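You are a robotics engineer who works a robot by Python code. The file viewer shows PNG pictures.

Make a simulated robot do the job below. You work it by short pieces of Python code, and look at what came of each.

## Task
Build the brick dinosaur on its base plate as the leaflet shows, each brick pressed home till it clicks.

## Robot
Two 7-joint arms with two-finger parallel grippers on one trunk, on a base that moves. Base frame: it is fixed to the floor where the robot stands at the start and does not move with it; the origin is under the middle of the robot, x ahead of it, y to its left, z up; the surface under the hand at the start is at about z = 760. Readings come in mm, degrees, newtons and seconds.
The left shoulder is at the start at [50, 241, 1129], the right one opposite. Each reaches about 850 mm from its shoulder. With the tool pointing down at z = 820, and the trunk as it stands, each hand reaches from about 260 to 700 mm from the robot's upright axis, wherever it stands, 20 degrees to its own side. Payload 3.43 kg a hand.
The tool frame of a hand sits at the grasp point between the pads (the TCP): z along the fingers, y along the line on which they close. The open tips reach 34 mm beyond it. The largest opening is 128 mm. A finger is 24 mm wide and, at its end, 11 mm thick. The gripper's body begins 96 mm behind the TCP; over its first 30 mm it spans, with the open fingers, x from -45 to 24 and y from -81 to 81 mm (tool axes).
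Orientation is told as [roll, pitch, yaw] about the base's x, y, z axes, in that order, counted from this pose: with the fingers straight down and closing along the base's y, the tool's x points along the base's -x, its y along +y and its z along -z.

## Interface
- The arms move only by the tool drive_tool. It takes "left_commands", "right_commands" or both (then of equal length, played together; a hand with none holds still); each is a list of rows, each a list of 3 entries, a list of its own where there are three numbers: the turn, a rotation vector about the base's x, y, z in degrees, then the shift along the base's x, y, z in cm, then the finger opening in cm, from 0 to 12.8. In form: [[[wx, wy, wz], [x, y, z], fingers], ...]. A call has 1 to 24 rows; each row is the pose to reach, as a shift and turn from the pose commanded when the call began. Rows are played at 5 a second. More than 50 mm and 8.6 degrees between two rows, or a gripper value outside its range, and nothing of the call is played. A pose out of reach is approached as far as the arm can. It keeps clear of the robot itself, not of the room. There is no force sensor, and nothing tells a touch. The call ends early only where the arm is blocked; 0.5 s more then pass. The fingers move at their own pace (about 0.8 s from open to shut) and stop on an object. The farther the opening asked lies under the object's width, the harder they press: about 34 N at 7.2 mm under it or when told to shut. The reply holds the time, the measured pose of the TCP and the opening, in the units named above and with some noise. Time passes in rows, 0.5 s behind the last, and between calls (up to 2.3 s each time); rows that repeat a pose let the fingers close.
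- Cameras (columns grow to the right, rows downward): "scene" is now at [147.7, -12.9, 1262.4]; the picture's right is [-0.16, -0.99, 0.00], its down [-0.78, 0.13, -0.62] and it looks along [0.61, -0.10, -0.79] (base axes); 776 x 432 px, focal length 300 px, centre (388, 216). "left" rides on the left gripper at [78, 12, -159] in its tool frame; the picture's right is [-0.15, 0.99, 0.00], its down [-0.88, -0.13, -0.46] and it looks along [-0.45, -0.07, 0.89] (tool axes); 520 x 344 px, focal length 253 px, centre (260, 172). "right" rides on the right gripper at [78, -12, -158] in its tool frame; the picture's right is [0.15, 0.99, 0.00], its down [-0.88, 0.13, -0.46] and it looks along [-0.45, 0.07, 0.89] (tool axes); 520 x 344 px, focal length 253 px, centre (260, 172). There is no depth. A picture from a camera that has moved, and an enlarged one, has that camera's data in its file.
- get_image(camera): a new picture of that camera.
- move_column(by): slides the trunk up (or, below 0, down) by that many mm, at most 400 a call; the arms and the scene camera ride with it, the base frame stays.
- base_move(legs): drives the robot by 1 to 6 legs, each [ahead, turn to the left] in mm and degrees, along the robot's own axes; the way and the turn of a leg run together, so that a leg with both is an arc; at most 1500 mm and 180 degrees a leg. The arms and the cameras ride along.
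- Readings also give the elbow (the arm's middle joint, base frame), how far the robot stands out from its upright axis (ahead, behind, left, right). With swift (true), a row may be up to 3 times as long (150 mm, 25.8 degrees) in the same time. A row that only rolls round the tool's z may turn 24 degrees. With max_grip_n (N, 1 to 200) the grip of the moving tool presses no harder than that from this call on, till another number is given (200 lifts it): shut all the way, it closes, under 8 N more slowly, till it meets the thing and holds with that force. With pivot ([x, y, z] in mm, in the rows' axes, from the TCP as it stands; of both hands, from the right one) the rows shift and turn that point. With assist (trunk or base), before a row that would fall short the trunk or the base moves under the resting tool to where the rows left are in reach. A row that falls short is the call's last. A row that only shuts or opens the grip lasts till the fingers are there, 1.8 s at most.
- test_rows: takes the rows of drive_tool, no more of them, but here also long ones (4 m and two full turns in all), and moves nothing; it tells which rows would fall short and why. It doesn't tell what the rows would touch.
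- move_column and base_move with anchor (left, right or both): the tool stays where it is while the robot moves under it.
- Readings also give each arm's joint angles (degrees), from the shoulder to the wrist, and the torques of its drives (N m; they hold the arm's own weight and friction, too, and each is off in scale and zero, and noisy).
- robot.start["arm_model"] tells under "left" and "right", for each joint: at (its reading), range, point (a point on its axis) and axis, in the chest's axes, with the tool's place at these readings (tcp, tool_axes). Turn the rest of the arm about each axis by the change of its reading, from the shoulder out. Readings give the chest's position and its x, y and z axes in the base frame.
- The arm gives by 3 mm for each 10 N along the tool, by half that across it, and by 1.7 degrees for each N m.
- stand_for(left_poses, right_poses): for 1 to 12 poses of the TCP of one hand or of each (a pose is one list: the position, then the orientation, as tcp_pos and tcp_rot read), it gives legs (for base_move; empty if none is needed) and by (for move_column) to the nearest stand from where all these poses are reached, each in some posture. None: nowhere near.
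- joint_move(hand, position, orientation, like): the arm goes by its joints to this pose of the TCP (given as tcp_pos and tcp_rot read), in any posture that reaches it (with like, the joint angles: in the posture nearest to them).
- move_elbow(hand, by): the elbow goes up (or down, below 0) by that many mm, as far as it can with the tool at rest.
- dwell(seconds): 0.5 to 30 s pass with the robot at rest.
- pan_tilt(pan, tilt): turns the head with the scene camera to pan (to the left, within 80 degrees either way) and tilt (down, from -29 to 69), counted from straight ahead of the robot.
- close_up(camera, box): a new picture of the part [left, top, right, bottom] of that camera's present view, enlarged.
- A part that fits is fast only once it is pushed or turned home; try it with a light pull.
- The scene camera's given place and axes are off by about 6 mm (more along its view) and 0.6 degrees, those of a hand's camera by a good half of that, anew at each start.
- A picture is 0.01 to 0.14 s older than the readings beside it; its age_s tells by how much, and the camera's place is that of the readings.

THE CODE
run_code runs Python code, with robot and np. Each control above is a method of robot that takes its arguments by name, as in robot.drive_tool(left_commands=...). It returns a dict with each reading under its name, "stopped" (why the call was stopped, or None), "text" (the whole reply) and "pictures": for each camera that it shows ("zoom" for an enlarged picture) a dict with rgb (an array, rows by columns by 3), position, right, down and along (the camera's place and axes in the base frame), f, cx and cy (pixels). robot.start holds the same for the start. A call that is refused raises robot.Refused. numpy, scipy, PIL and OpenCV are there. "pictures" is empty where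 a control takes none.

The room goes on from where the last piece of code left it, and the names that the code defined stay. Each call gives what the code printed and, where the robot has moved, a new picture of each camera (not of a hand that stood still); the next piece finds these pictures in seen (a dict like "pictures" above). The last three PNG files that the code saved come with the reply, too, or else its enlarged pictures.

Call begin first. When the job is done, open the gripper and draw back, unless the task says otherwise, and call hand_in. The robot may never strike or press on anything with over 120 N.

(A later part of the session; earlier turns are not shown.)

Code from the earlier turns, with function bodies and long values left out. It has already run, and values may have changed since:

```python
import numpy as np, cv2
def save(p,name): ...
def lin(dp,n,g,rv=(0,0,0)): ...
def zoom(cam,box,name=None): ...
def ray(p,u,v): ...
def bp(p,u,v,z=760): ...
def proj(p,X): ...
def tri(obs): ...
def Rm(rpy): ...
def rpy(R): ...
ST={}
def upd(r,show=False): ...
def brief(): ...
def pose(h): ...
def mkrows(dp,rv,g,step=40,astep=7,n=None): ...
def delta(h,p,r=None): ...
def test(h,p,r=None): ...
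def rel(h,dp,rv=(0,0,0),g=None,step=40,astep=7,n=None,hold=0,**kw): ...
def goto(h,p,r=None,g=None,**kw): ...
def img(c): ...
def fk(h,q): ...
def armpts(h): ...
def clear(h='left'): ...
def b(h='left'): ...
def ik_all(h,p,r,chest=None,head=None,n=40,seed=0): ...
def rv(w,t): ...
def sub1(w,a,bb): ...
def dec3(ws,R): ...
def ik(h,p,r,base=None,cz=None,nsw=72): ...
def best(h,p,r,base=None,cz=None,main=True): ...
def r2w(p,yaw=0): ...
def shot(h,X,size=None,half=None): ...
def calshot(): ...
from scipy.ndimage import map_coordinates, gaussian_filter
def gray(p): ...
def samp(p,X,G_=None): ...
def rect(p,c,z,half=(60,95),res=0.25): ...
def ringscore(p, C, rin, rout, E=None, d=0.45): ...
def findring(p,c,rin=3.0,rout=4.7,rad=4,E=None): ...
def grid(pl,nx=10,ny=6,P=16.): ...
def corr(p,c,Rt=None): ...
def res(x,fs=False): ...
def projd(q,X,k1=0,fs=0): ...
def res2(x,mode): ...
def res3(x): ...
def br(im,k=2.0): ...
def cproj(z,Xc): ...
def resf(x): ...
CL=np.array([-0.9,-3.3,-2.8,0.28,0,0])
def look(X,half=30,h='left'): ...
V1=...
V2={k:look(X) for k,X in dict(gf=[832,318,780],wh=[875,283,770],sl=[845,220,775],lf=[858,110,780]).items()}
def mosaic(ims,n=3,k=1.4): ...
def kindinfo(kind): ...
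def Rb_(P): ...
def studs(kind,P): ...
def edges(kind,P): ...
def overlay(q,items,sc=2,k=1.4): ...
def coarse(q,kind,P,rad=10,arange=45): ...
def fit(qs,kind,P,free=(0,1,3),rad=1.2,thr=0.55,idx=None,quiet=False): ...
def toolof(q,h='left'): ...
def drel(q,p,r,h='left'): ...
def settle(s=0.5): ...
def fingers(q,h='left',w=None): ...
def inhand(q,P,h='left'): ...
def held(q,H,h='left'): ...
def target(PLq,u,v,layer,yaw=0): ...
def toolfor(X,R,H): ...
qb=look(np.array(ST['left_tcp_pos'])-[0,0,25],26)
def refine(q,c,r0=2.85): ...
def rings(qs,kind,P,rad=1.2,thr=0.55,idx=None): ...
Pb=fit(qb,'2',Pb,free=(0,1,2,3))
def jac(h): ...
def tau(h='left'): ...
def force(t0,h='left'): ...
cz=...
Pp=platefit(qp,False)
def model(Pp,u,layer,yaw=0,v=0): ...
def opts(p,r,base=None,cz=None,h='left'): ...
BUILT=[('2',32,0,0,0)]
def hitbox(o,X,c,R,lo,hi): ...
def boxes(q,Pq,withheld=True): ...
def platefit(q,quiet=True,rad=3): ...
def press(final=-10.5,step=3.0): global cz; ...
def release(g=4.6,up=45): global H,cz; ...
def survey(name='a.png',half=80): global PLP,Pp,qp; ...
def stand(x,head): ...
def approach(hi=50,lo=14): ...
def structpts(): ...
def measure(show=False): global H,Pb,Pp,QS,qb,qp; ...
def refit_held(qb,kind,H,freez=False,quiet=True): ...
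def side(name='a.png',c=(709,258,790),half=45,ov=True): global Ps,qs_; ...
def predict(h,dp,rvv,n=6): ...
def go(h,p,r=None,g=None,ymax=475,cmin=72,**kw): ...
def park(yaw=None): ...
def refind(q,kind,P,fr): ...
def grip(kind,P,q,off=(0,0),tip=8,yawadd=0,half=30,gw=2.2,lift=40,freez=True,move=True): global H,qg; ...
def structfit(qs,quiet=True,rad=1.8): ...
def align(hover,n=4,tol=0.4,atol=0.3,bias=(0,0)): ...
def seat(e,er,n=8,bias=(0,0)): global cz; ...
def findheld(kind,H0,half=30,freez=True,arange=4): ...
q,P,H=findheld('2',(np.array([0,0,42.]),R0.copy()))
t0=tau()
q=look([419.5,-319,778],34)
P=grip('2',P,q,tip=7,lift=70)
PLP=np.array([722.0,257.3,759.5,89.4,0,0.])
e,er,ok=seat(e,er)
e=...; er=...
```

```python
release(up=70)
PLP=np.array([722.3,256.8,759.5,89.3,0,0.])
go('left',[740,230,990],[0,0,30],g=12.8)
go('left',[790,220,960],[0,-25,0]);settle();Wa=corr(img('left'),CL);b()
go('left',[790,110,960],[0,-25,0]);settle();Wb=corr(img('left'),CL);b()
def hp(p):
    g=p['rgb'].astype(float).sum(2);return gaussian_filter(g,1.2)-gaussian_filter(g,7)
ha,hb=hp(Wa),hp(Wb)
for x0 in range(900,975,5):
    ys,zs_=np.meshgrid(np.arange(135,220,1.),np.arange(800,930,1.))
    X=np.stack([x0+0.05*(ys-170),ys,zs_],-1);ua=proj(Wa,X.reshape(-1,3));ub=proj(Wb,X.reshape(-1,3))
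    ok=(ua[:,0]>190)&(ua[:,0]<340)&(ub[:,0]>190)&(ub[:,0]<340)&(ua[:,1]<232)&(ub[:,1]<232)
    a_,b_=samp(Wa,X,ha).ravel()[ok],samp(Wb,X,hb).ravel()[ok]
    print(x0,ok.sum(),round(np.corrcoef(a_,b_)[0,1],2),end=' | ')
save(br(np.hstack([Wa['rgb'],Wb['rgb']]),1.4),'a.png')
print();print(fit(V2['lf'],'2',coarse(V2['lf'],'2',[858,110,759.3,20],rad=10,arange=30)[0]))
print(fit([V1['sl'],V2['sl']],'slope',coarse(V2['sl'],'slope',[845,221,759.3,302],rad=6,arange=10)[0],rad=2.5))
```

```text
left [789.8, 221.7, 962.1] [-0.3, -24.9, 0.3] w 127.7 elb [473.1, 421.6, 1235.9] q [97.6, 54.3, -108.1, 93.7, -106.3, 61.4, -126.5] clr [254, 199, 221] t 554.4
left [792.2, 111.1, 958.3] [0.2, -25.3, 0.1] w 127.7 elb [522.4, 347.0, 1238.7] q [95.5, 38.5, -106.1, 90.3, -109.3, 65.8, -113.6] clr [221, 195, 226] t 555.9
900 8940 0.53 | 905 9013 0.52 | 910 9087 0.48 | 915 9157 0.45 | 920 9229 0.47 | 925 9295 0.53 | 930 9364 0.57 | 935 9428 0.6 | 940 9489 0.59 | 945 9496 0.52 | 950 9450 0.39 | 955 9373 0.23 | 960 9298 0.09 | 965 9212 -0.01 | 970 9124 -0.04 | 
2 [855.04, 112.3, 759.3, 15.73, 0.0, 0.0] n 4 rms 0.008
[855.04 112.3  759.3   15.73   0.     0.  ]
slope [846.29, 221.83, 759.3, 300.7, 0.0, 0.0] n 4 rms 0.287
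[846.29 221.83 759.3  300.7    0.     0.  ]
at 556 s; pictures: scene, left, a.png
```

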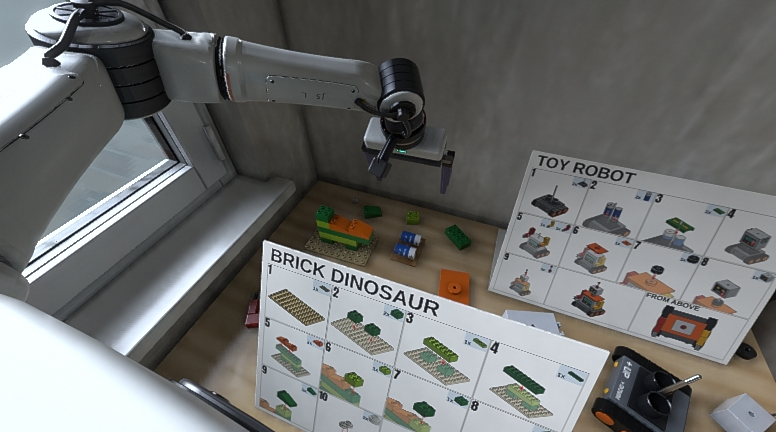

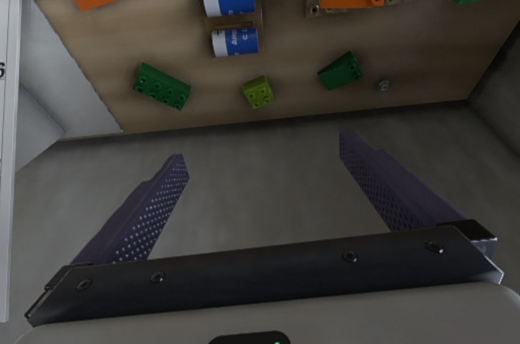

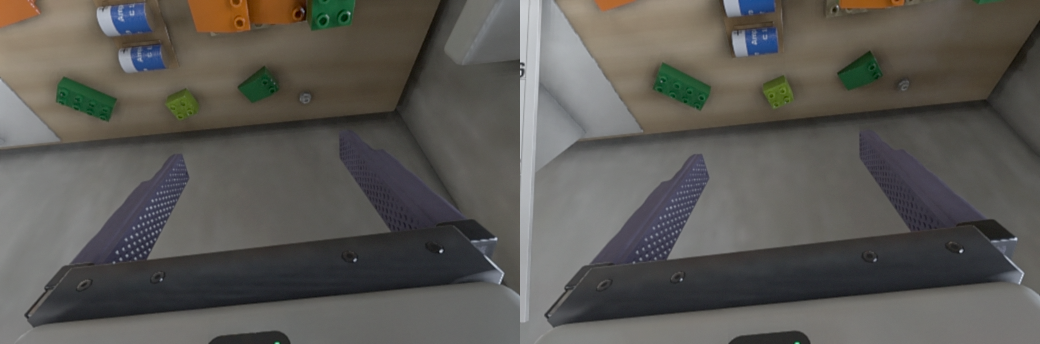

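```python
go('left',[740,150,990],[0,0,16],g=5.0)
opts([855,112,801],[0,0,16],[148,-17,-28]);opts([722,289,903],[0,0,90],[148,-17,-28]);opts([722,289,1000],[0,0,90],[148,-17,-28])
upd(robot.base_move(legs=[[-12,0],[0,-20]],anchor='left'));print(ST['robot x, y, heading'],ST['chest position']);b()
upd(robot.pan_tilt(pan=42,tilt=42))
```

```text
[855, 112, 801] [0, 0, 16] [148, -17, -28]
    [  87.   33. -145.   41.  -42.   54. -143.] [ 614.  190. 1199.] 2 177
    [  77.   40. -111.   41.  -74.   63. -137.] [ 606.  220. 1166.] 35 152
    [  64.   40.  -74.   41. -102.   74. -136.] [ 592.  229. 1123.] 36 115
    [  53.   34.  -39.   41. -129.   84. -141.] [ 576.  215. 1083.] 31 76
    [  48.   25.   -9.   41. -157.   90. -149.] [ 563.  181. 1056.] 7 50
[722, 289, 903] [0, 0, 90] [148, -17, -28]
    [ 26.  88. -41.  95. -93.  75. -56.] [ 471.  435. 1217.] 40 203
[722, 289, 1000] [0, 0, 90] [148, -17, -28]
STOPPED: stopped in leg 2: the robot was blocked (the scanner: something stands in the base's way); the commanded pose is now the measured one
[153.2, -20.3, -20.9] [150.2, -22.4, 1225.5]
left [737.0, 149.4, 990.8] [-0.3, -0.1, 16.1] w 50.5 elb [532.0, 368.2, 1243.5] q [97.8, 61.0, -100.3, 91.3, -86.2, 86.1, -113.0] clr [227, 231, 228] t 562.8
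at 564 s; pictures: scene, right, left
```

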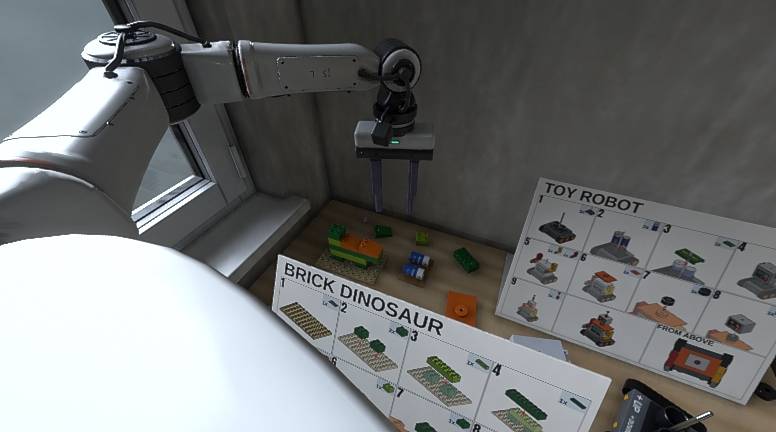

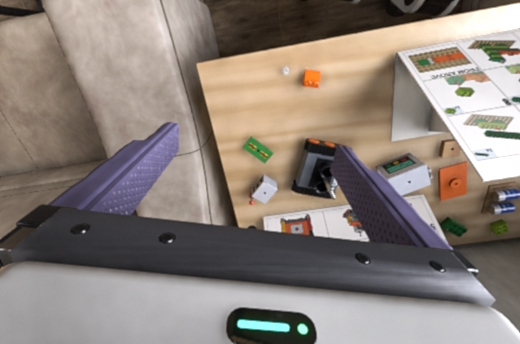

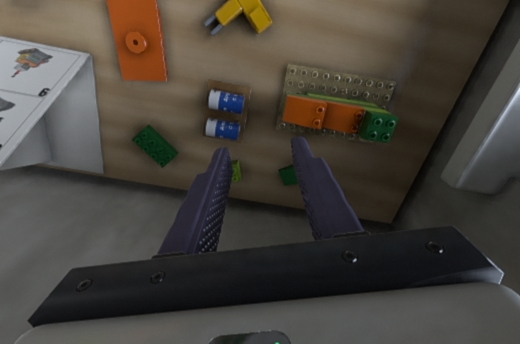

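```python
def griplean(kind,P,q,Rl_fun,tipz=8,off=0,half=30,lift=50,gw=2.2,fr=(0,1,2,3)):
    global H,qg
    for it in range(3):
        Rl=Rl_fun(P);c=np.array(P[:3])+Rb_(P)@np.array([off,0,tipz])-34*Rl[:,2]
        dp,rr=drel(q,c,Rl)
        if it and np.abs(dp).max()<1.3: break
        if it==2: break
        rel('left',dp*(0.7 if it else 1),rr,step=7);settle()
        q=look([P[0],P[1],P[2]+18],half);P=refind(q,kind,P,fr);print(' open, in hand',inhand(q,P)[0],drel(q,np.array(P[:3])+Rb_(P)@np.array([off,0,tipz])-34*Rl[:,2],Rl)[0])
    rel('left',[0,0,0],g=gw,hold=2);settle();print('w',ST['left_grip_width'])
    q=look([P[0],P[1],P[2]+18],half);P=refind(q,kind,P,fr);H=inhand(q,P);print(' gripped',H[0])
    rel('left',[-3,0,lift],step=15);settle()
    p0,R_=pose('left');q=look(p0+R_@H[0]+[0,0,18],half);P1=fit(q,kind,held(q,H),free=fr,rad=2);print(' lifted',inhand(q,P1)[0])
    if len(fr)>3: H=((H[0]+inhand(q,P1)[0])/2,inhand(q,P1)[1])
    qg=q;return P1
Rf=lambda P: Rm([0,-11,P[3]])
P=np.array([855,112.3,759.3,15.7,0,0]);c=P[:3]+[0,0,8]-34*Rf(P)[:,2]
go('left',c+[-15,0,110],Rf(P));b()
go('left',c+[0,0,35],Rf(P),step=20);settle();b()
q=look([P[0],P[1],778],34);P=refind(q,'2',P,(0,1,2,3))
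print(test('left',c,Rf(P)),predict('left',*delta('left',c,Rf(P)))[-1])
save(overlay(q,[('2',P)]),'a.png')
```

```text
left [835.9, 110.8, 909.5] [0.0, -10.6, 15.8] w 50.5 elb [573.1, 294.8, 1210.9] q [87.5, 44.9, -102.1, 69.5, -96.5, 71.4, -116.1] clr [186, 194, 301] t 565.2
left [847.7, 112.2, 837.1] [0.0, -11.1, 15.8] w 50.5 elb [577.5, 270.3, 1174.3] q [79.4, 39.6, -102.5, 59.3, -97.6, 63.4, -119.0] clr [154, 159, 299] t 566.9
2 [854.7, 112.99, 759.39, 15.72, 0.0, 0.0] n 4 rms 0.008
every row is in reach (array([ 578.12,  252.14, 1155.17]), np.float64(136.52970446516522))
at 567 s; pictures: scene, left, a.png
```

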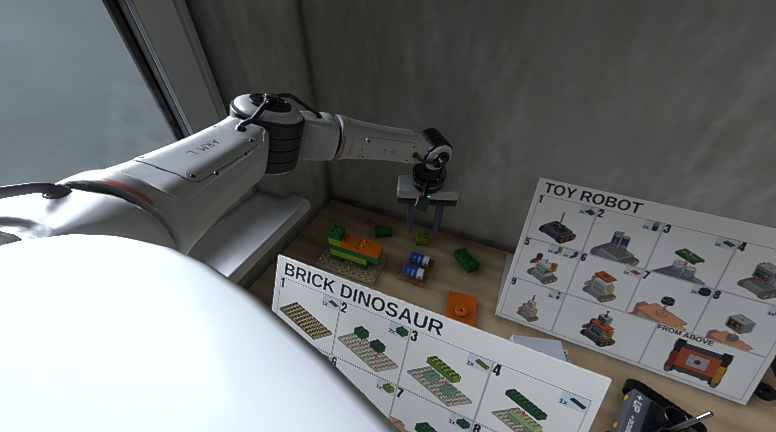

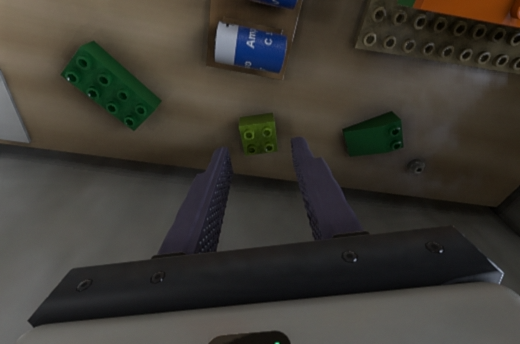

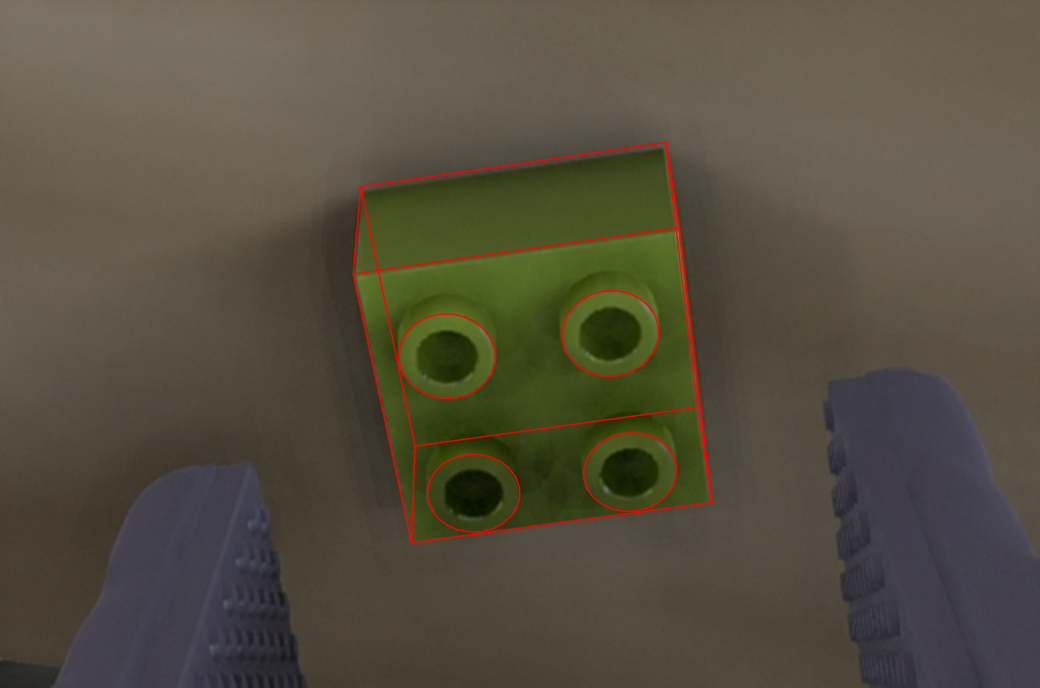

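```python
P=griplean('2',P,q,Rf,tipz=7.5,off=1,lift=60);b()
JOB=dict(kind='2',u=32,v=0,layer=5,yaw=0,half=27,views=[([PLP[0],PLP[1]-40,810],42),([PLP[0],PLP[1]+10,800],42)])
go('left',[790,150,960],[0,-11,50]);b()
X,R=target(PLP,32,0,5);pt,Rt=toolfor(X,R,H);print(pt,rpy(Rt))
go('left',[740,230,960],Rt);b()
approach(hi=42,lo=15)
e,er=measure(True)
save(np.vstack([overlay(q_,[('plate',Pp),('2',Pb),('2',model(Pp,32,4)),('slope',model(Pp,-56,3,180))]) for q_ in (QS[1],qb)]),'a.png')
```

```text
2 [855.95, 112.69, 759.16, 15.72, 0.0, 0.0] n 4 rms 0.018
 open, in hand [ 1.48  1.27 40.99] [0.54 1.35 0.35]
2 [855.07, 111.2, 759.01, 15.67, 0.0, 0.0] n 4 rms 0.022
 open, in hand [ 1.37  0.15 41.32] [0.98 0.39 0.05]
w 31.0
2 [854.13, 112.92, 758.2, 15.7, 0.0, 0.0] n 4 rms 0.036
 gripped [ 2.5  -0.04 41.11]
2 [851.17, 112.49, 819.07, 15.61, -0.01, 0.03] n 4 rms 0.051
 lifted [ 2.17 -0.09 41.75]
left [844.7, 109.8, 860.8] [-0.1, -11.0, 15.8] w 31.0 elb [578.9, 276.2, 1188.4] q [82.6, 41.1, -103.9, 62.7, -96.7, 65.2, -117.7] clr [168, 174, 301] t 573.6
left [790.7, 150.5, 958.7] [0.1, -11.4, 50.1] w 31.0 elb [558.3, 330.6, 1236.4] q [94.0, 52.5, -102.7, 83.0, -97.7, 83.2, -77.5] clr [212, 219, 270] t 575.0
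[722.52 283.12 902.61] [ -0.08 -11.08  89.55]
left [739.9, 232.6, 960.8] [0.1, -10.9, 89.4] w 31.0 elb [520.4, 386.7, 1231.6] q [94.0, 65.1, -101.6, 90.9, -95.9, 89.9, -43.6] clr [227, 218, 225] t 576.5
left [720.8, 279.2, 945.9] [0.2, -10.9, 89.3] w 31.0 elb [487.7, 419.5, 1228.8] q [92.7, 73.2, -102.1, 94.5, -98.1, 87.7, -47.7] clr [239, 211, 208] t 577.4
left [723.8, 283.8, 915.9] [-0.4, -11.2, 89.9] w 31.0 elb [488.6, 417.5, 1220.4] q [89.3, 72.6, -103.2, 93.1, -99.6, 83.4, -47.0] clr [234, 198, 209] t 578.3
struct [726.78, 257.66, 759.04, 89.38, 0.27, -0.04] n 37 rms 0.035
2 [726.19, 290.25, 875.46, 89.61, -0.25, 0.05] n 4 rms 0.029
err [-1.42  0.67 14.4 ] rot [-0.1  -0.52  0.24] H [ 2.25 -0.01 41.45]
at 579 s; pictures: scene, left, a.png
```

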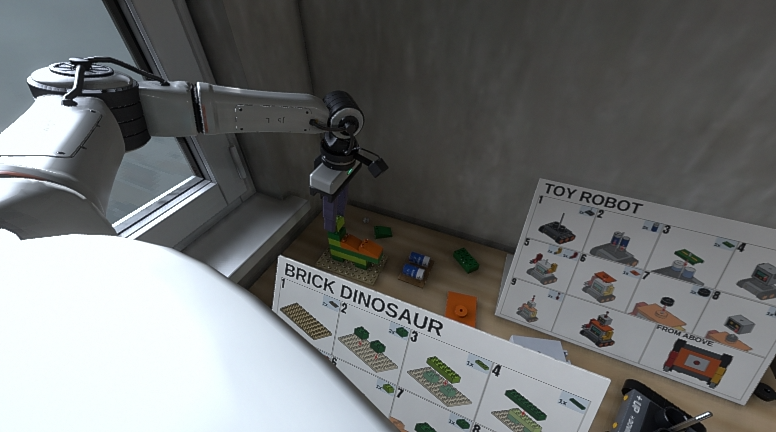

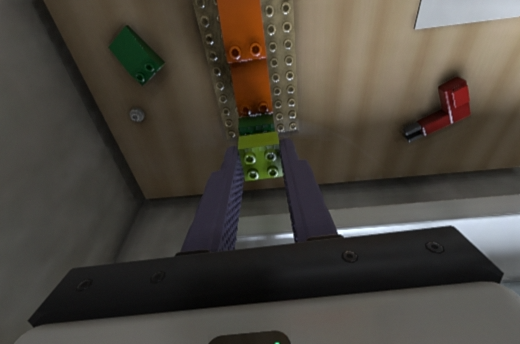

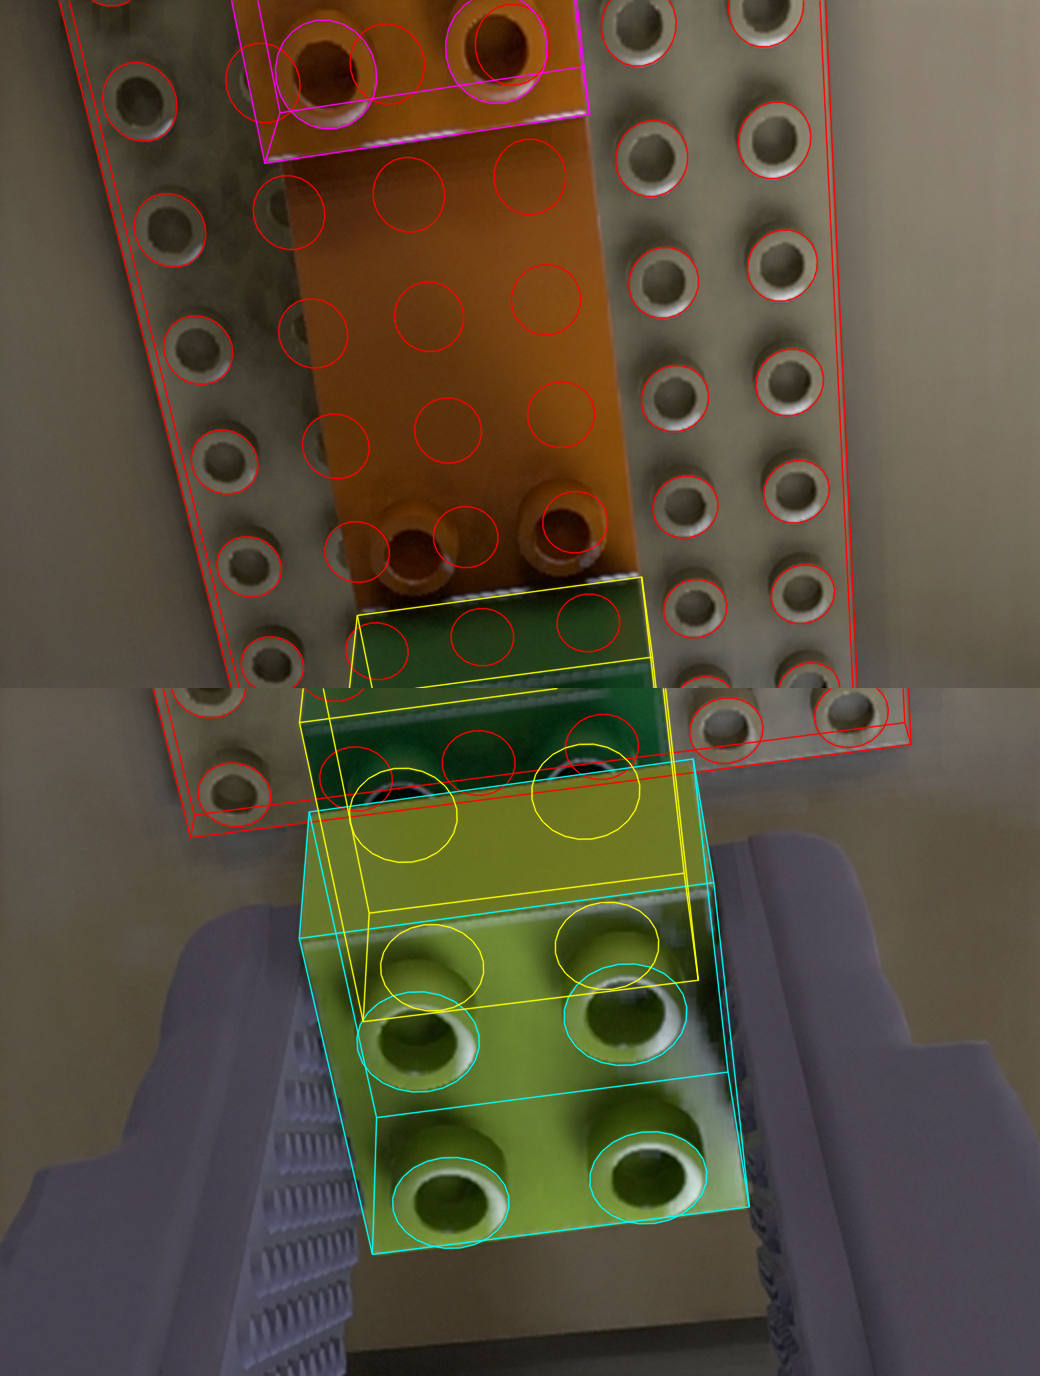

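```python
PLP=np.array([726.0,257.5,759.3,89.35,0,0.])
e,er=align(7,n=2)
e,er,ok=seat(e,er);print(ok)
if ok: e,er=press(final=-10.5)
print(Pp)
save(overlay(qb,[('2',Pb)]),'a.png')
```

```text
err [-1.32  0.72 14.44] rot [-0.09 -0.53  0.26] H [ 2.25 -0.01 41.45] 
err [0.11 0.68 6.35] rot [ 0.02 -0.1   0.  ] H [ 2.26 -0.01 41.45] 
err [0.18 0.66 6.46] rot [ 0.02 -0.11  0.01] H [ 2.26 -0.01 41.45] 
err [-0.67  0.17  3.7 ] rot [ 0.03 -0.14  0.01] H [ 2.26 -0.   41.45] cz 2.6 F [-0.8 -0.4  2.4]
err [-0.49 -0.22  3.57] rot [ 0.14 -0.09  0.03] H [ 2.26 -0.   41.45] cz 2.6 F [-0.9  1.1  3.4]
True
err [-0.5  -0.24  3.56] rot [ 0.19 -0.15  0.04] H [ 2.26 -0.   41.45] cz -0.4 F [-1.3  1.2  8.5]
err [-0.45 -0.24  3.58] rot [ 0.22 -0.03  0.06] H [ 2.26  0.01 41.45] cz -3.4 F [-3.5  1.5 14.4]
err [-0.4  -0.27  3.57] rot [ 0.3  -0.04  0.1 ] H [ 2.26  0.01 41.45] cz -6.4 F [-4.8  2.3 20.4]
err [-0.19 -0.2   3.36] rot [ 0.36 -0.06  0.14] H [ 2.19 -0.07 41.46] cz -9.4 F [-6.   2.9 25.9]
err [ 0.32  0.86 -1.03] rot [ 0.31 -0.26 -0.09] H [ 1.84 -0.09 41.53] cz -10.5 F [-3.3  2.2 19.1]
[725.18 257.01 758.79  89.29   0.28  -0.16]
at 589 s; pictures: scene, left, a.png
```

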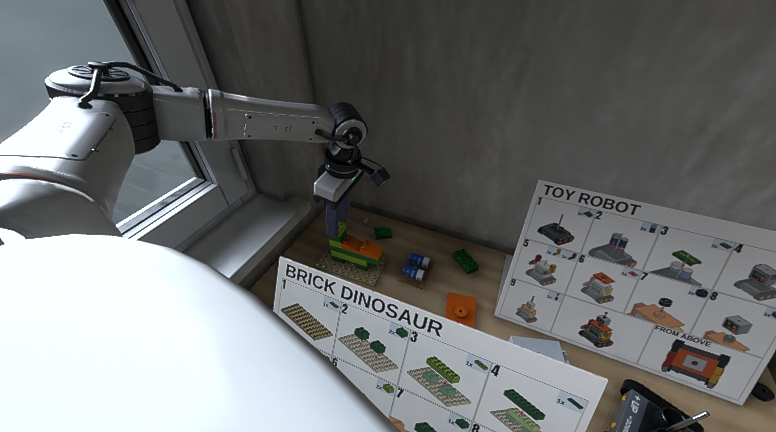

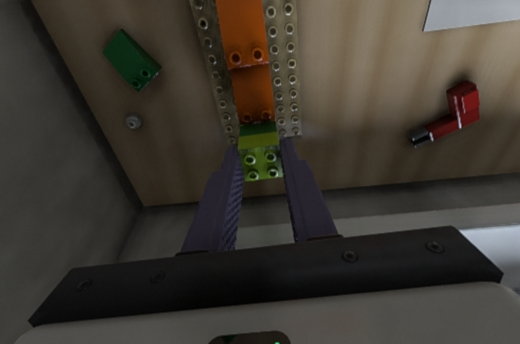

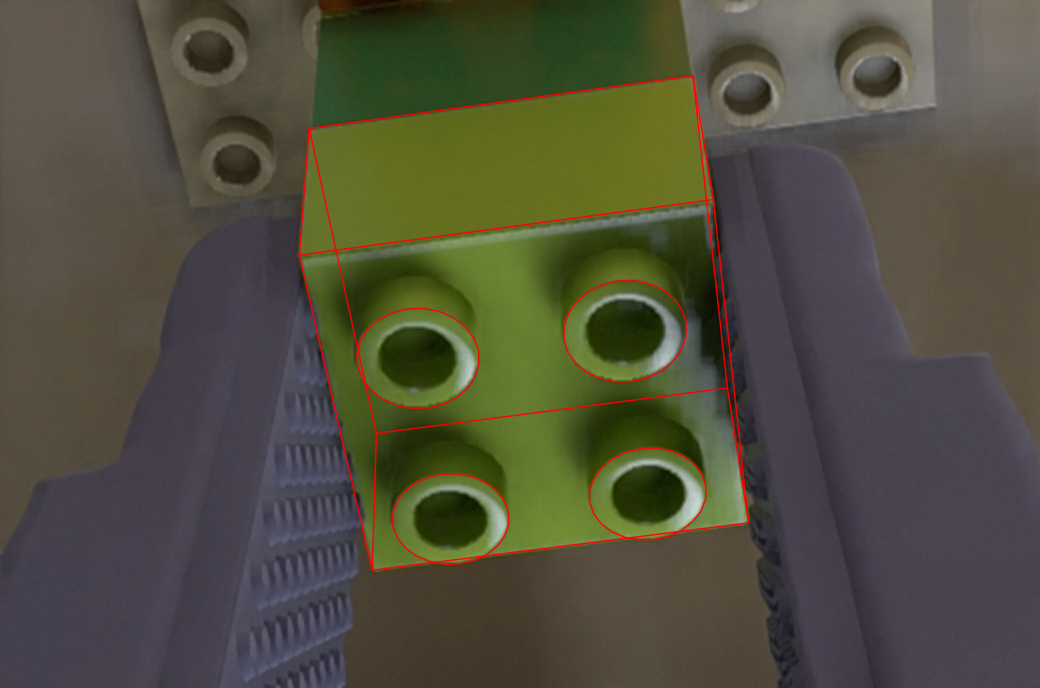

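```python
e,er=press(final=-13)
release(up=50)
go('left',[735,260,985],[0,-11,40],g=12.8)
go('left',[790,270,950],[0,-15,0]);settle();b()
def side(name='a.png',c=(709,270,830),half=55):
    global qs_,Ps
    qs_=look(list(c),half);q2=look([725,250,790],80)
    Ps=structfit([qs_,q2],False)
    im=overlay(qs_,[(k,model(Ps,u,l,y,v)) for k,u,l,y,v in BUILT[-4:]],k=1.6)
    save(np.vstack([im,overlay(qs_,[],k=1.6)]),name)
side()
zs=zoom('scene',[295,205,425,290]);save(br(zs['rgb'],1.4),'b.png')
```

```text
err [ 0.34  0.85 -1.05] rot [ 0.33 -0.25 -0.07] H [ 1.84 -0.09 41.53] cz -13.0 F [-4.4  2.5 23. ]
left [788.1, 272.4, 949.3] [-0.1, -15.0, 0.4] w 127.7 elb [474.3, 428.5, 1228.2] q [89.0, 76.2, -98.8, 91.1, -99.9, 68.4, -141.3] clr [246, 220, 246] t 598.4
struct [725.87, 256.68, 759.52, 89.41, 0.36, -0.04] n 24 rms 0.046
at 598 s; pictures: scene, left, a.png, b.png
```

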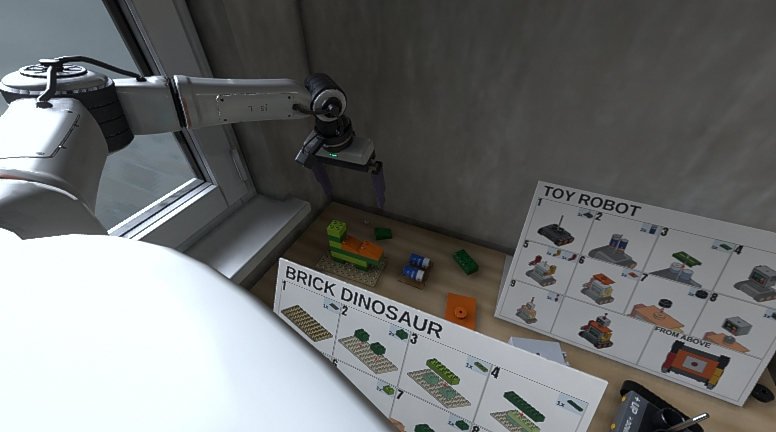

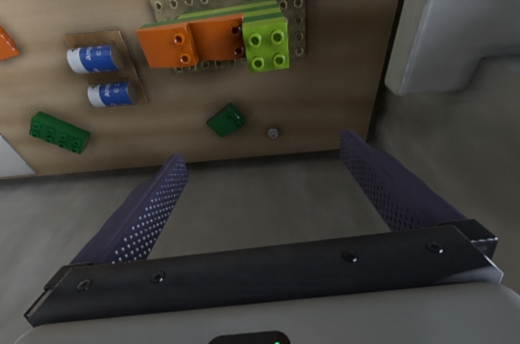

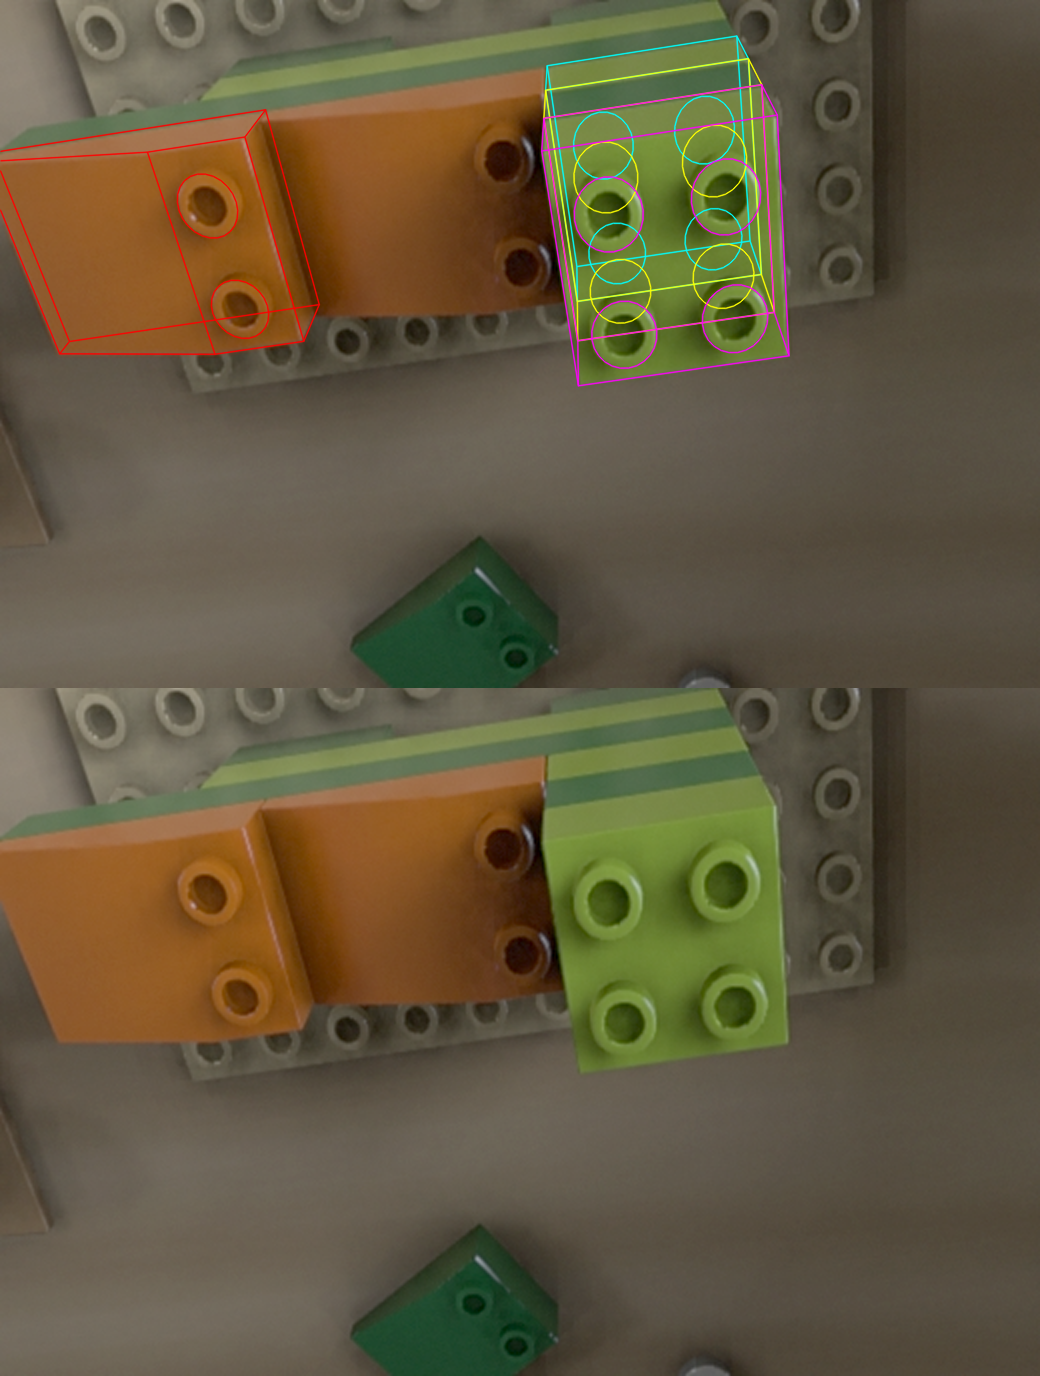

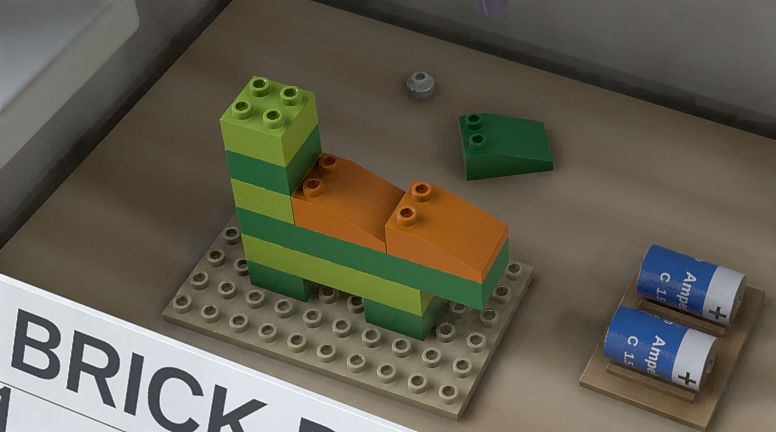

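```python
Rf=lambda P: Rm([0,13,P[3]-180])
P=np.array([846.3,221.8,759.3,300.7,0,0]);c=P[:3]+Rb_(P)@[-6,0,6.5]-34*Rf(P)[:,2];print(c)
go('left',[800,230,970],[0,0,70],g=5.0);b()
go('left',c+[-15,0,130],Rf(P));b()
go('left',c+[0,0,36],Rf(P),step=15);settle();b()
q=look([P[0],P[1],778],38);P=refind(q,'slope',P,(0,1,3));print(fit(q,'slope',P,free=(0,1,2,3)))
print(test('left',c,Rf(P)),predict('left',*delta('left',c,Rf(P)))[-1])
save(overlay(q,[('slope',P)]),'a.png')
zs=zoom('scene',[290,100,450,290]);save(br(zs['rgb'],1.4),'b.png')
```

```text
[839.33 233.54 798.93]
left [799.6, 229.0, 970.5] [0.2, 0.2, 69.7] w 50.2 elb [536.4, 366.6, 1232.5] q [90.9, 60.4, -96.5, 71.0, -87.5, 84.9, -78.9] clr [220, 231, 288] t 601.0
left [825.9, 233.9, 927.3] [-0.2, 12.9, 120.7] w 50.2 elb [522.7, 384.2, 1217.8] q [84.5, 64.2, -96.1, 68.1, -80.5, 68.2, -36.7] clr [216, 219, 298] t 603.0
left [838.7, 233.8, 836.2] [0.0, 13.0, 120.6] w 50.2 elb [539.9, 352.0, 1173.2] q [72.8, 56.1, -95.3, 54.3, -76.3, 58.9, -44.9] clr [174, 173, 302] t 605.3
slope [844.79, 222.16, 759.3, 300.22, 0.0, 0.0] n 2 rms 0.010
slope [844.82, 222.07, 759.76, 300.2, 0.0, 0.0] n 2 rms 0.000
[844.82 222.07 759.76 300.2    0.     0.  ]
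every row is in reach (array([ 546.43,  334.79, 1154.79]), np.float64(150.99239745577495))
at 605 s; pictures: scene, left, a.png, b.png
```

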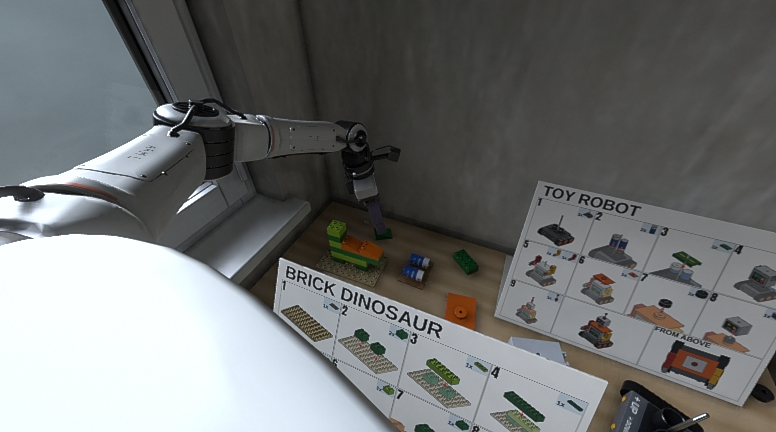

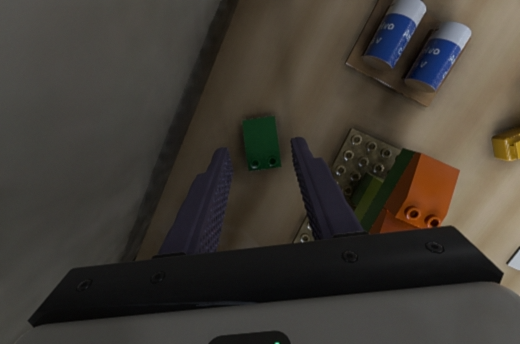

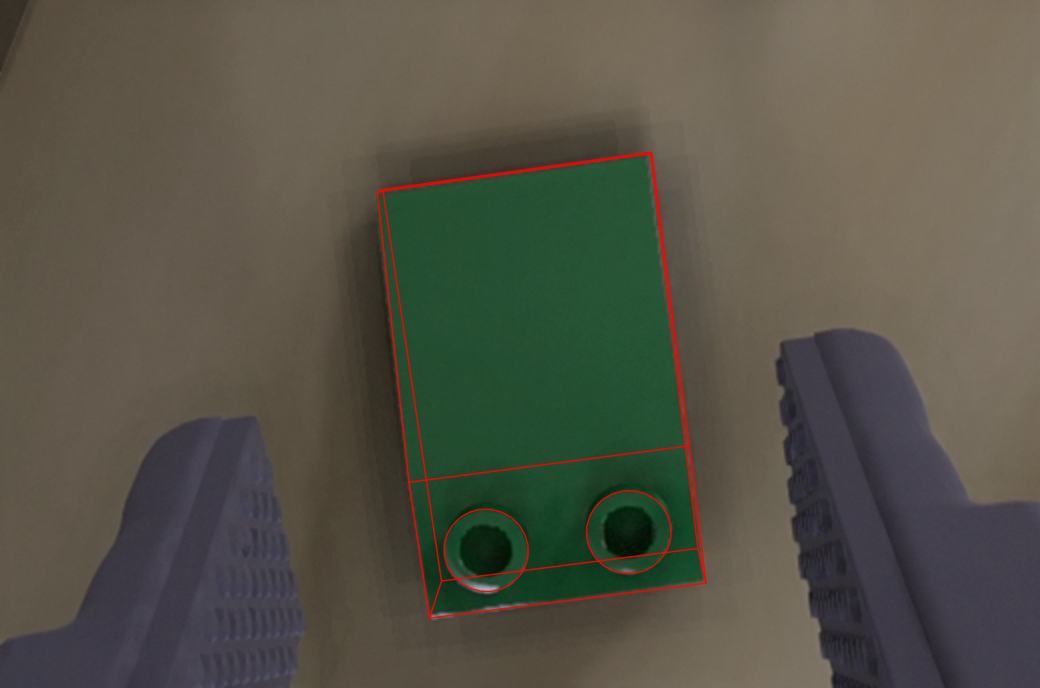

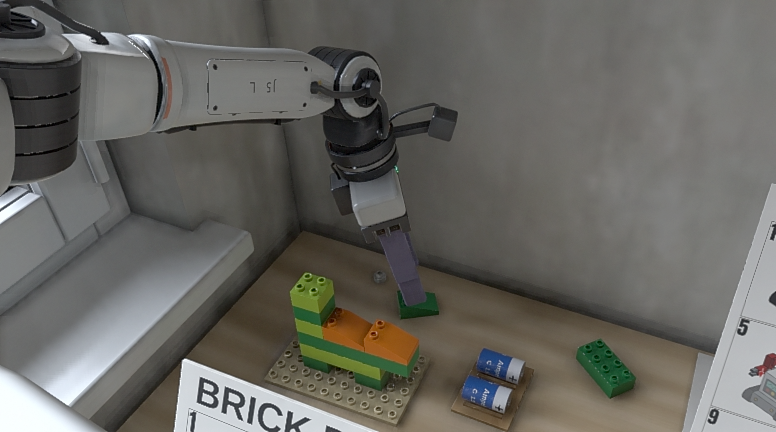

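```python
P=griplean('slope',P,q,Rf,tipz=6.5,off=-6,half=34,lift=70,fr=(0,1,3));b()
Pz=fit(qg,'slope',P,free=(0,1,2,3));print(inhand(qg,Pz)[0])
go('left',[800,235,975],None);b()
go('left',[750,250,980],[0,13,195]);b()
JOB=dict(kind='slope',u=40,v=0,layer=6,yaw=0,half=34,views=[([PLP[0],PLP[1]+60,772],50),([PLP[0],PLP[1]-15,820],50)])
X,R=target(PLP,40,0,6);pt,Rt=toolfor(X,R,H);print(pt,rpy(Rt))
go('left',[735,270,975],Rt);b();settle()
p0,R_=pose('left');q=look(p0+R_@H[0]+[0,0,18],34);P1=fit(q,'slope',held(q,H),free=(0,1,2,3),rad=2);print(inhand(q,P1)[0],H[0])
save(overlay(q,[('slope',held(q,H))]),'a.png')
```

```text
slope [845.6, 220.68, 759.3, 300.5, 0.0, 0.0] n 2 rms 0.044
 open, in hand [ 4.36 -0.77 41.04] [0.48 0.33 0.66]
w 30.8
slope [844.74, 220.53, 759.3, 299.51, 0.0, 0.0] n 2 rms 0.050
 gripped [ 4.08  0.08 40.98]
slope [841.66, 223.05, 831.4, -60.32, 0.0, 0.01] n 2 rms 0.083
 lifted [ 4.09  0.08 40.99]
left [835.6, 235.5, 869.6] [0.2, 13.0, 120.1] w 30.8 elb [536.1, 366.6, 1190.3] q [77.8, 59.2, -97.0, 59.4, -77.0, 61.8, -42.7] clr [192, 192, 303] t 611.1
slope [841.45, 223.74, 828.53, -60.28, 0.0, 0.01] n 2 rms 0.000
[ 2.75 -0.1  43.62]
left [800.1, 233.7, 973.2] [0.1, 13.1, 120.1] w 30.8 elb [501.9, 407.7, 1228.6] q [89.0, 70.0, -94.1, 77.9, -82.2, 73.8, -32.3] clr [234, 238, 279] t 612.1
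left [749.2, 246.2, 981.4] [0.1, 13.2, -164.9] w 30.8 elb [473.5, 432.0, 1236.0] q [92.7, 77.0, -97.0, 101.4, -101.8, 79.1, 61.9] clr [250, 223, 220] t 614.6
[726.24 284.18 919.47] [  0.16  13.18 -90.1 ]
left [735.0, 271.9, 975.4] [-0.1, 12.8, -90.2] w 30.8 elb [501.4, 407.1, 1233.5] q [91.9, 70.1, -97.0, 92.0, -98.9, 93.6, 132.7] clr [236, 224, 218] t 617.1
slope [735.33, 283.66, 934.13, 89.41, 0.04, 0.24] n 2 rms 0.000
[ 3.22 -0.11 42.83] [ 4.08  0.08 40.98]
at 618 s; pictures: scene, left, a.png
```

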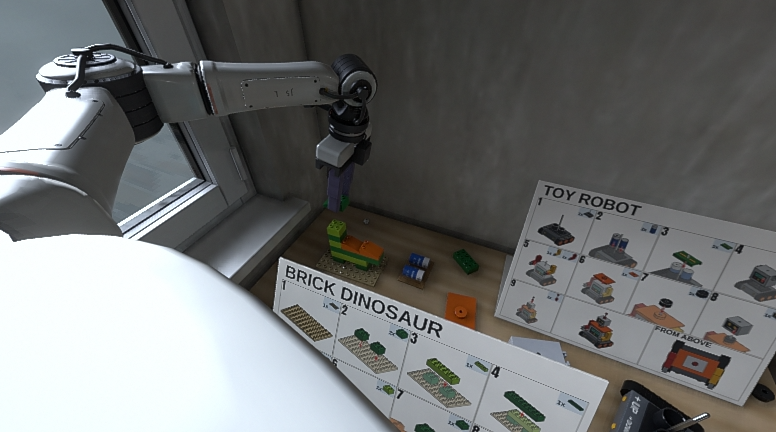

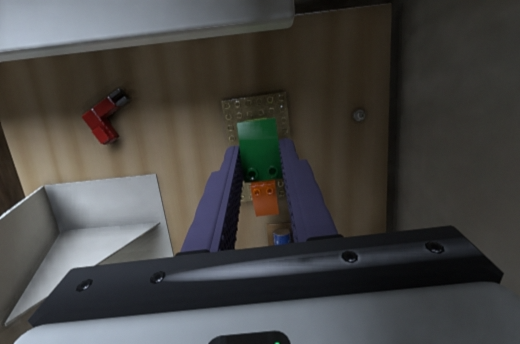

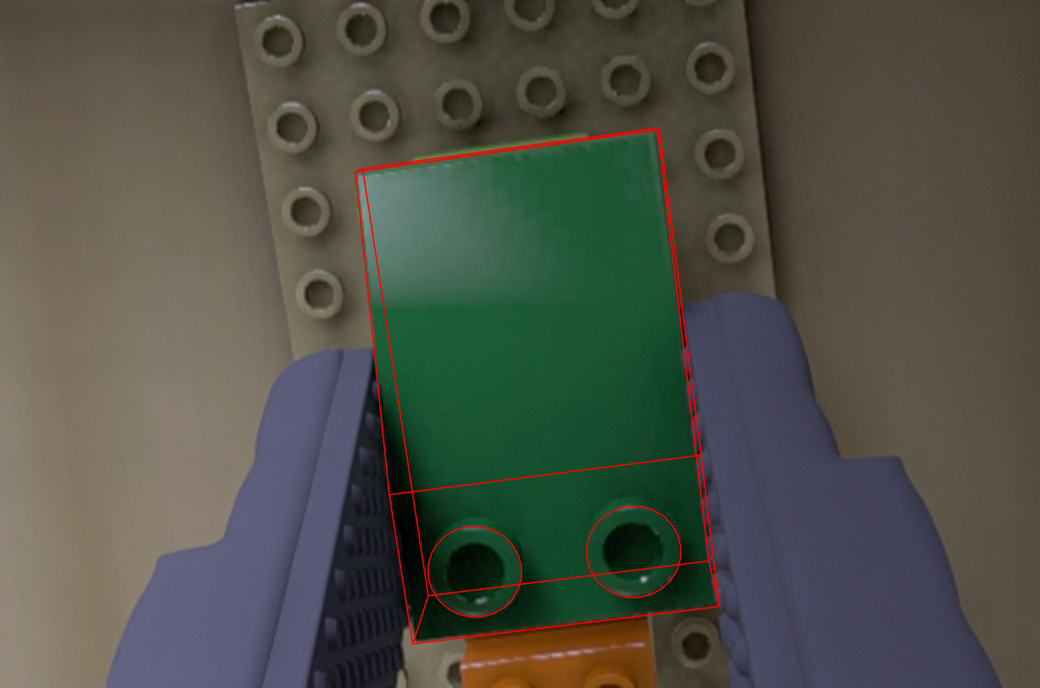

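```python
H=(np.array([3.9,0.0,41.4]),H[1])
approach(hi=40,lo=14)
e,er=measure(True)
e,er=align(7.5,n=2)
save(np.vstack([overlay(q_,[('plate',Pp),('slope',Pb),('2',model(Pp,32,5)),('slope',model(Pp,-8,3,180))]) for q_ in QS]),'a.png')
```

```text
left [724.3, 285.1, 959.7] [0.5, 13.1, -89.8] w 30.8 elb [491.7, 418.9, 1230.3] q [90.1, 72.8, -97.6, 94.3, -100.4, 91.1, 133.2] clr [239, 215, 210] t 618.3
left [729.0, 284.5, 934.9] [0.2, 13.1, -90.3] w 30.8 elb [495.9, 414.4, 1219.9] q [87.2, 71.6, -98.5, 92.6, -101.3, 87.5, 133.1] clr [234, 203, 212] t 619.3
struct [726.0, 255.66, 758.91, 89.4, 0.24, 0.03] n 12 rms 0.028
slope [729.47, 296.61, 893.74, 89.43, -0.11, 0.02] n 2 rms 0.039
err [ 2.54  0.89 13.66] rot [ 0.01 -0.35  0.03] H [ 3.93 -0.06 41.41] 
err [ 2.54  1.26 14.12] rot [-0.13 -0.38  0.12] H [ 3.93 -0.07 41.41] 
err [-0.86  0.88  7.47] rot [0.19 0.25 0.13] H [ 3.96 -0.02 41.41] 
err [ 0.93 -0.77  7.56] rot [0.21 0.25 0.1 ] H [ 3.95 -0.02 41.41]
at 623 s; pictures: scene, left, a.png
```

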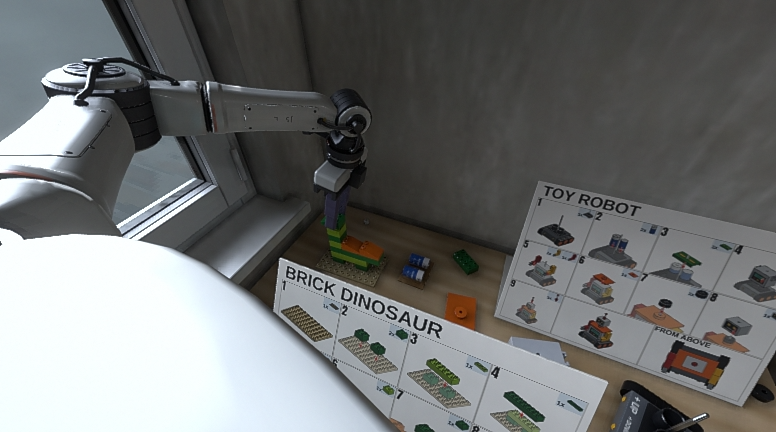

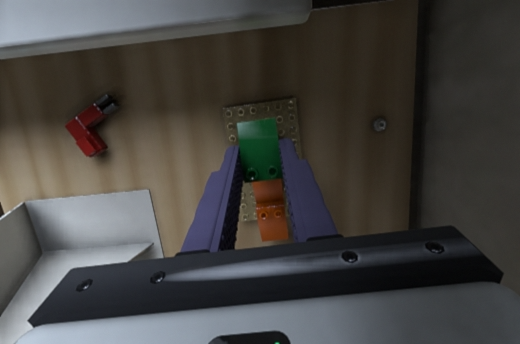

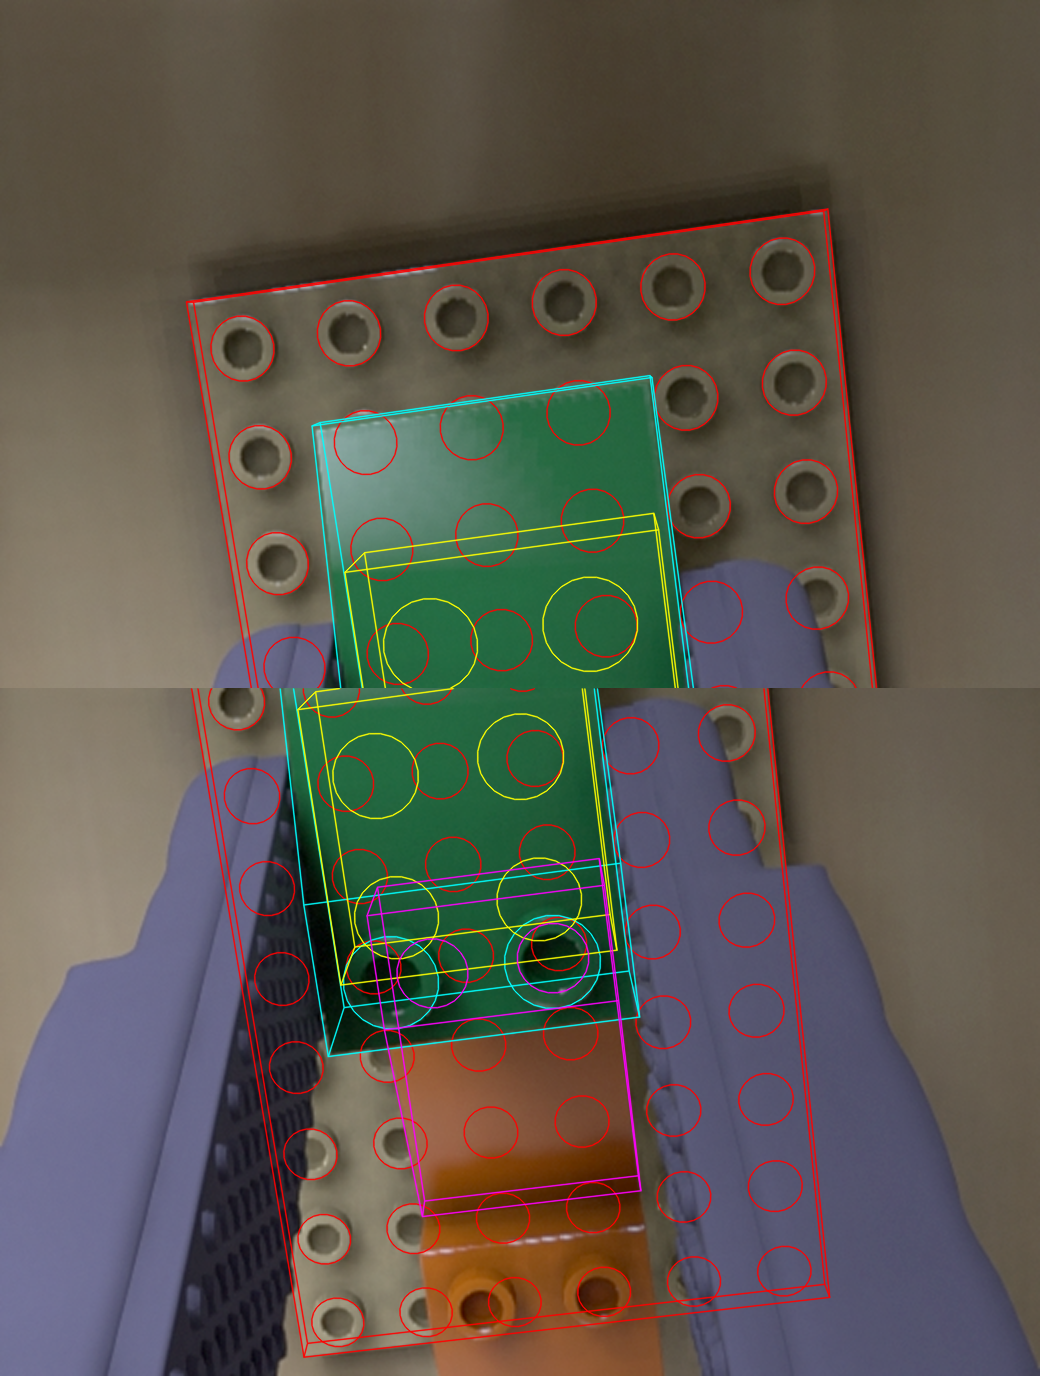

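```python
def seat2(e,er,n=7,bias=(0,0),lat=0.3):
    global cz
    JOB['T0']=tau();cz=e[2]
    d=np.array([(bias[0]-e[0])*.4,(bias[1]-e[1])*.4,2.2-cz]);rel('left',d,step=1.5);cz=2.2;e,er=measure();zs=[e[2]]
    for i in range(n):
        if e[2]<max(zs)-0.6 or e[2]<3.0: return e,er,True
        if e[2]>6: print('hangs high');return e,er,False
        if np.abs(e[:2]).max()<lat and i>0: return e,er,False
        d=-e*0.65;d[2]=0
        rel('left',d,[0,0,-er[2]*0.7 if abs(er[2])>0.3 else 0]);e,er=measure();zs.append(e[2])
    return e,er,e[2]<max(zs)-0.6
e,er,ok=seat2(e,er);print(ok)
save(overlay(qb,[('slope',Pb)]),'a.png')
```

```text
err [ 0.51 -0.78  4.74] rot [ 0.38 -0.01  0.2 ] H [ 3.93 -0.06 41.41] cz 2.2 F [0.6 1.7 7. ]
err [ 0.52 -0.61  4.91] rot [ 0.21 -0.07  0.08] H [ 3.93 -0.05 41.41] cz 2.2 F [1.1 0.4 7.2]
err [ 0.51 -0.65  4.68] rot [ 0.03 -0.    0.09] H [ 3.92 -0.06 41.4 ] cz 2.2 F [ 0.3 -1.4  4.6]
err [ 0.51 -0.63  4.68] rot [ 0.02 -0.01  0.06] H [ 3.92 -0.05 41.4 ] cz 2.2 F [ 0.3 -1.4  4.7]
err [-0.06  0.35  3.65] rot [0.06 0.17 0.05] H [ 3.92 -0.07 41.4 ] cz 2.2 F [-0.4 -1.4  5.2]
True
at 627 s; pictures: scene, left, a.png
```

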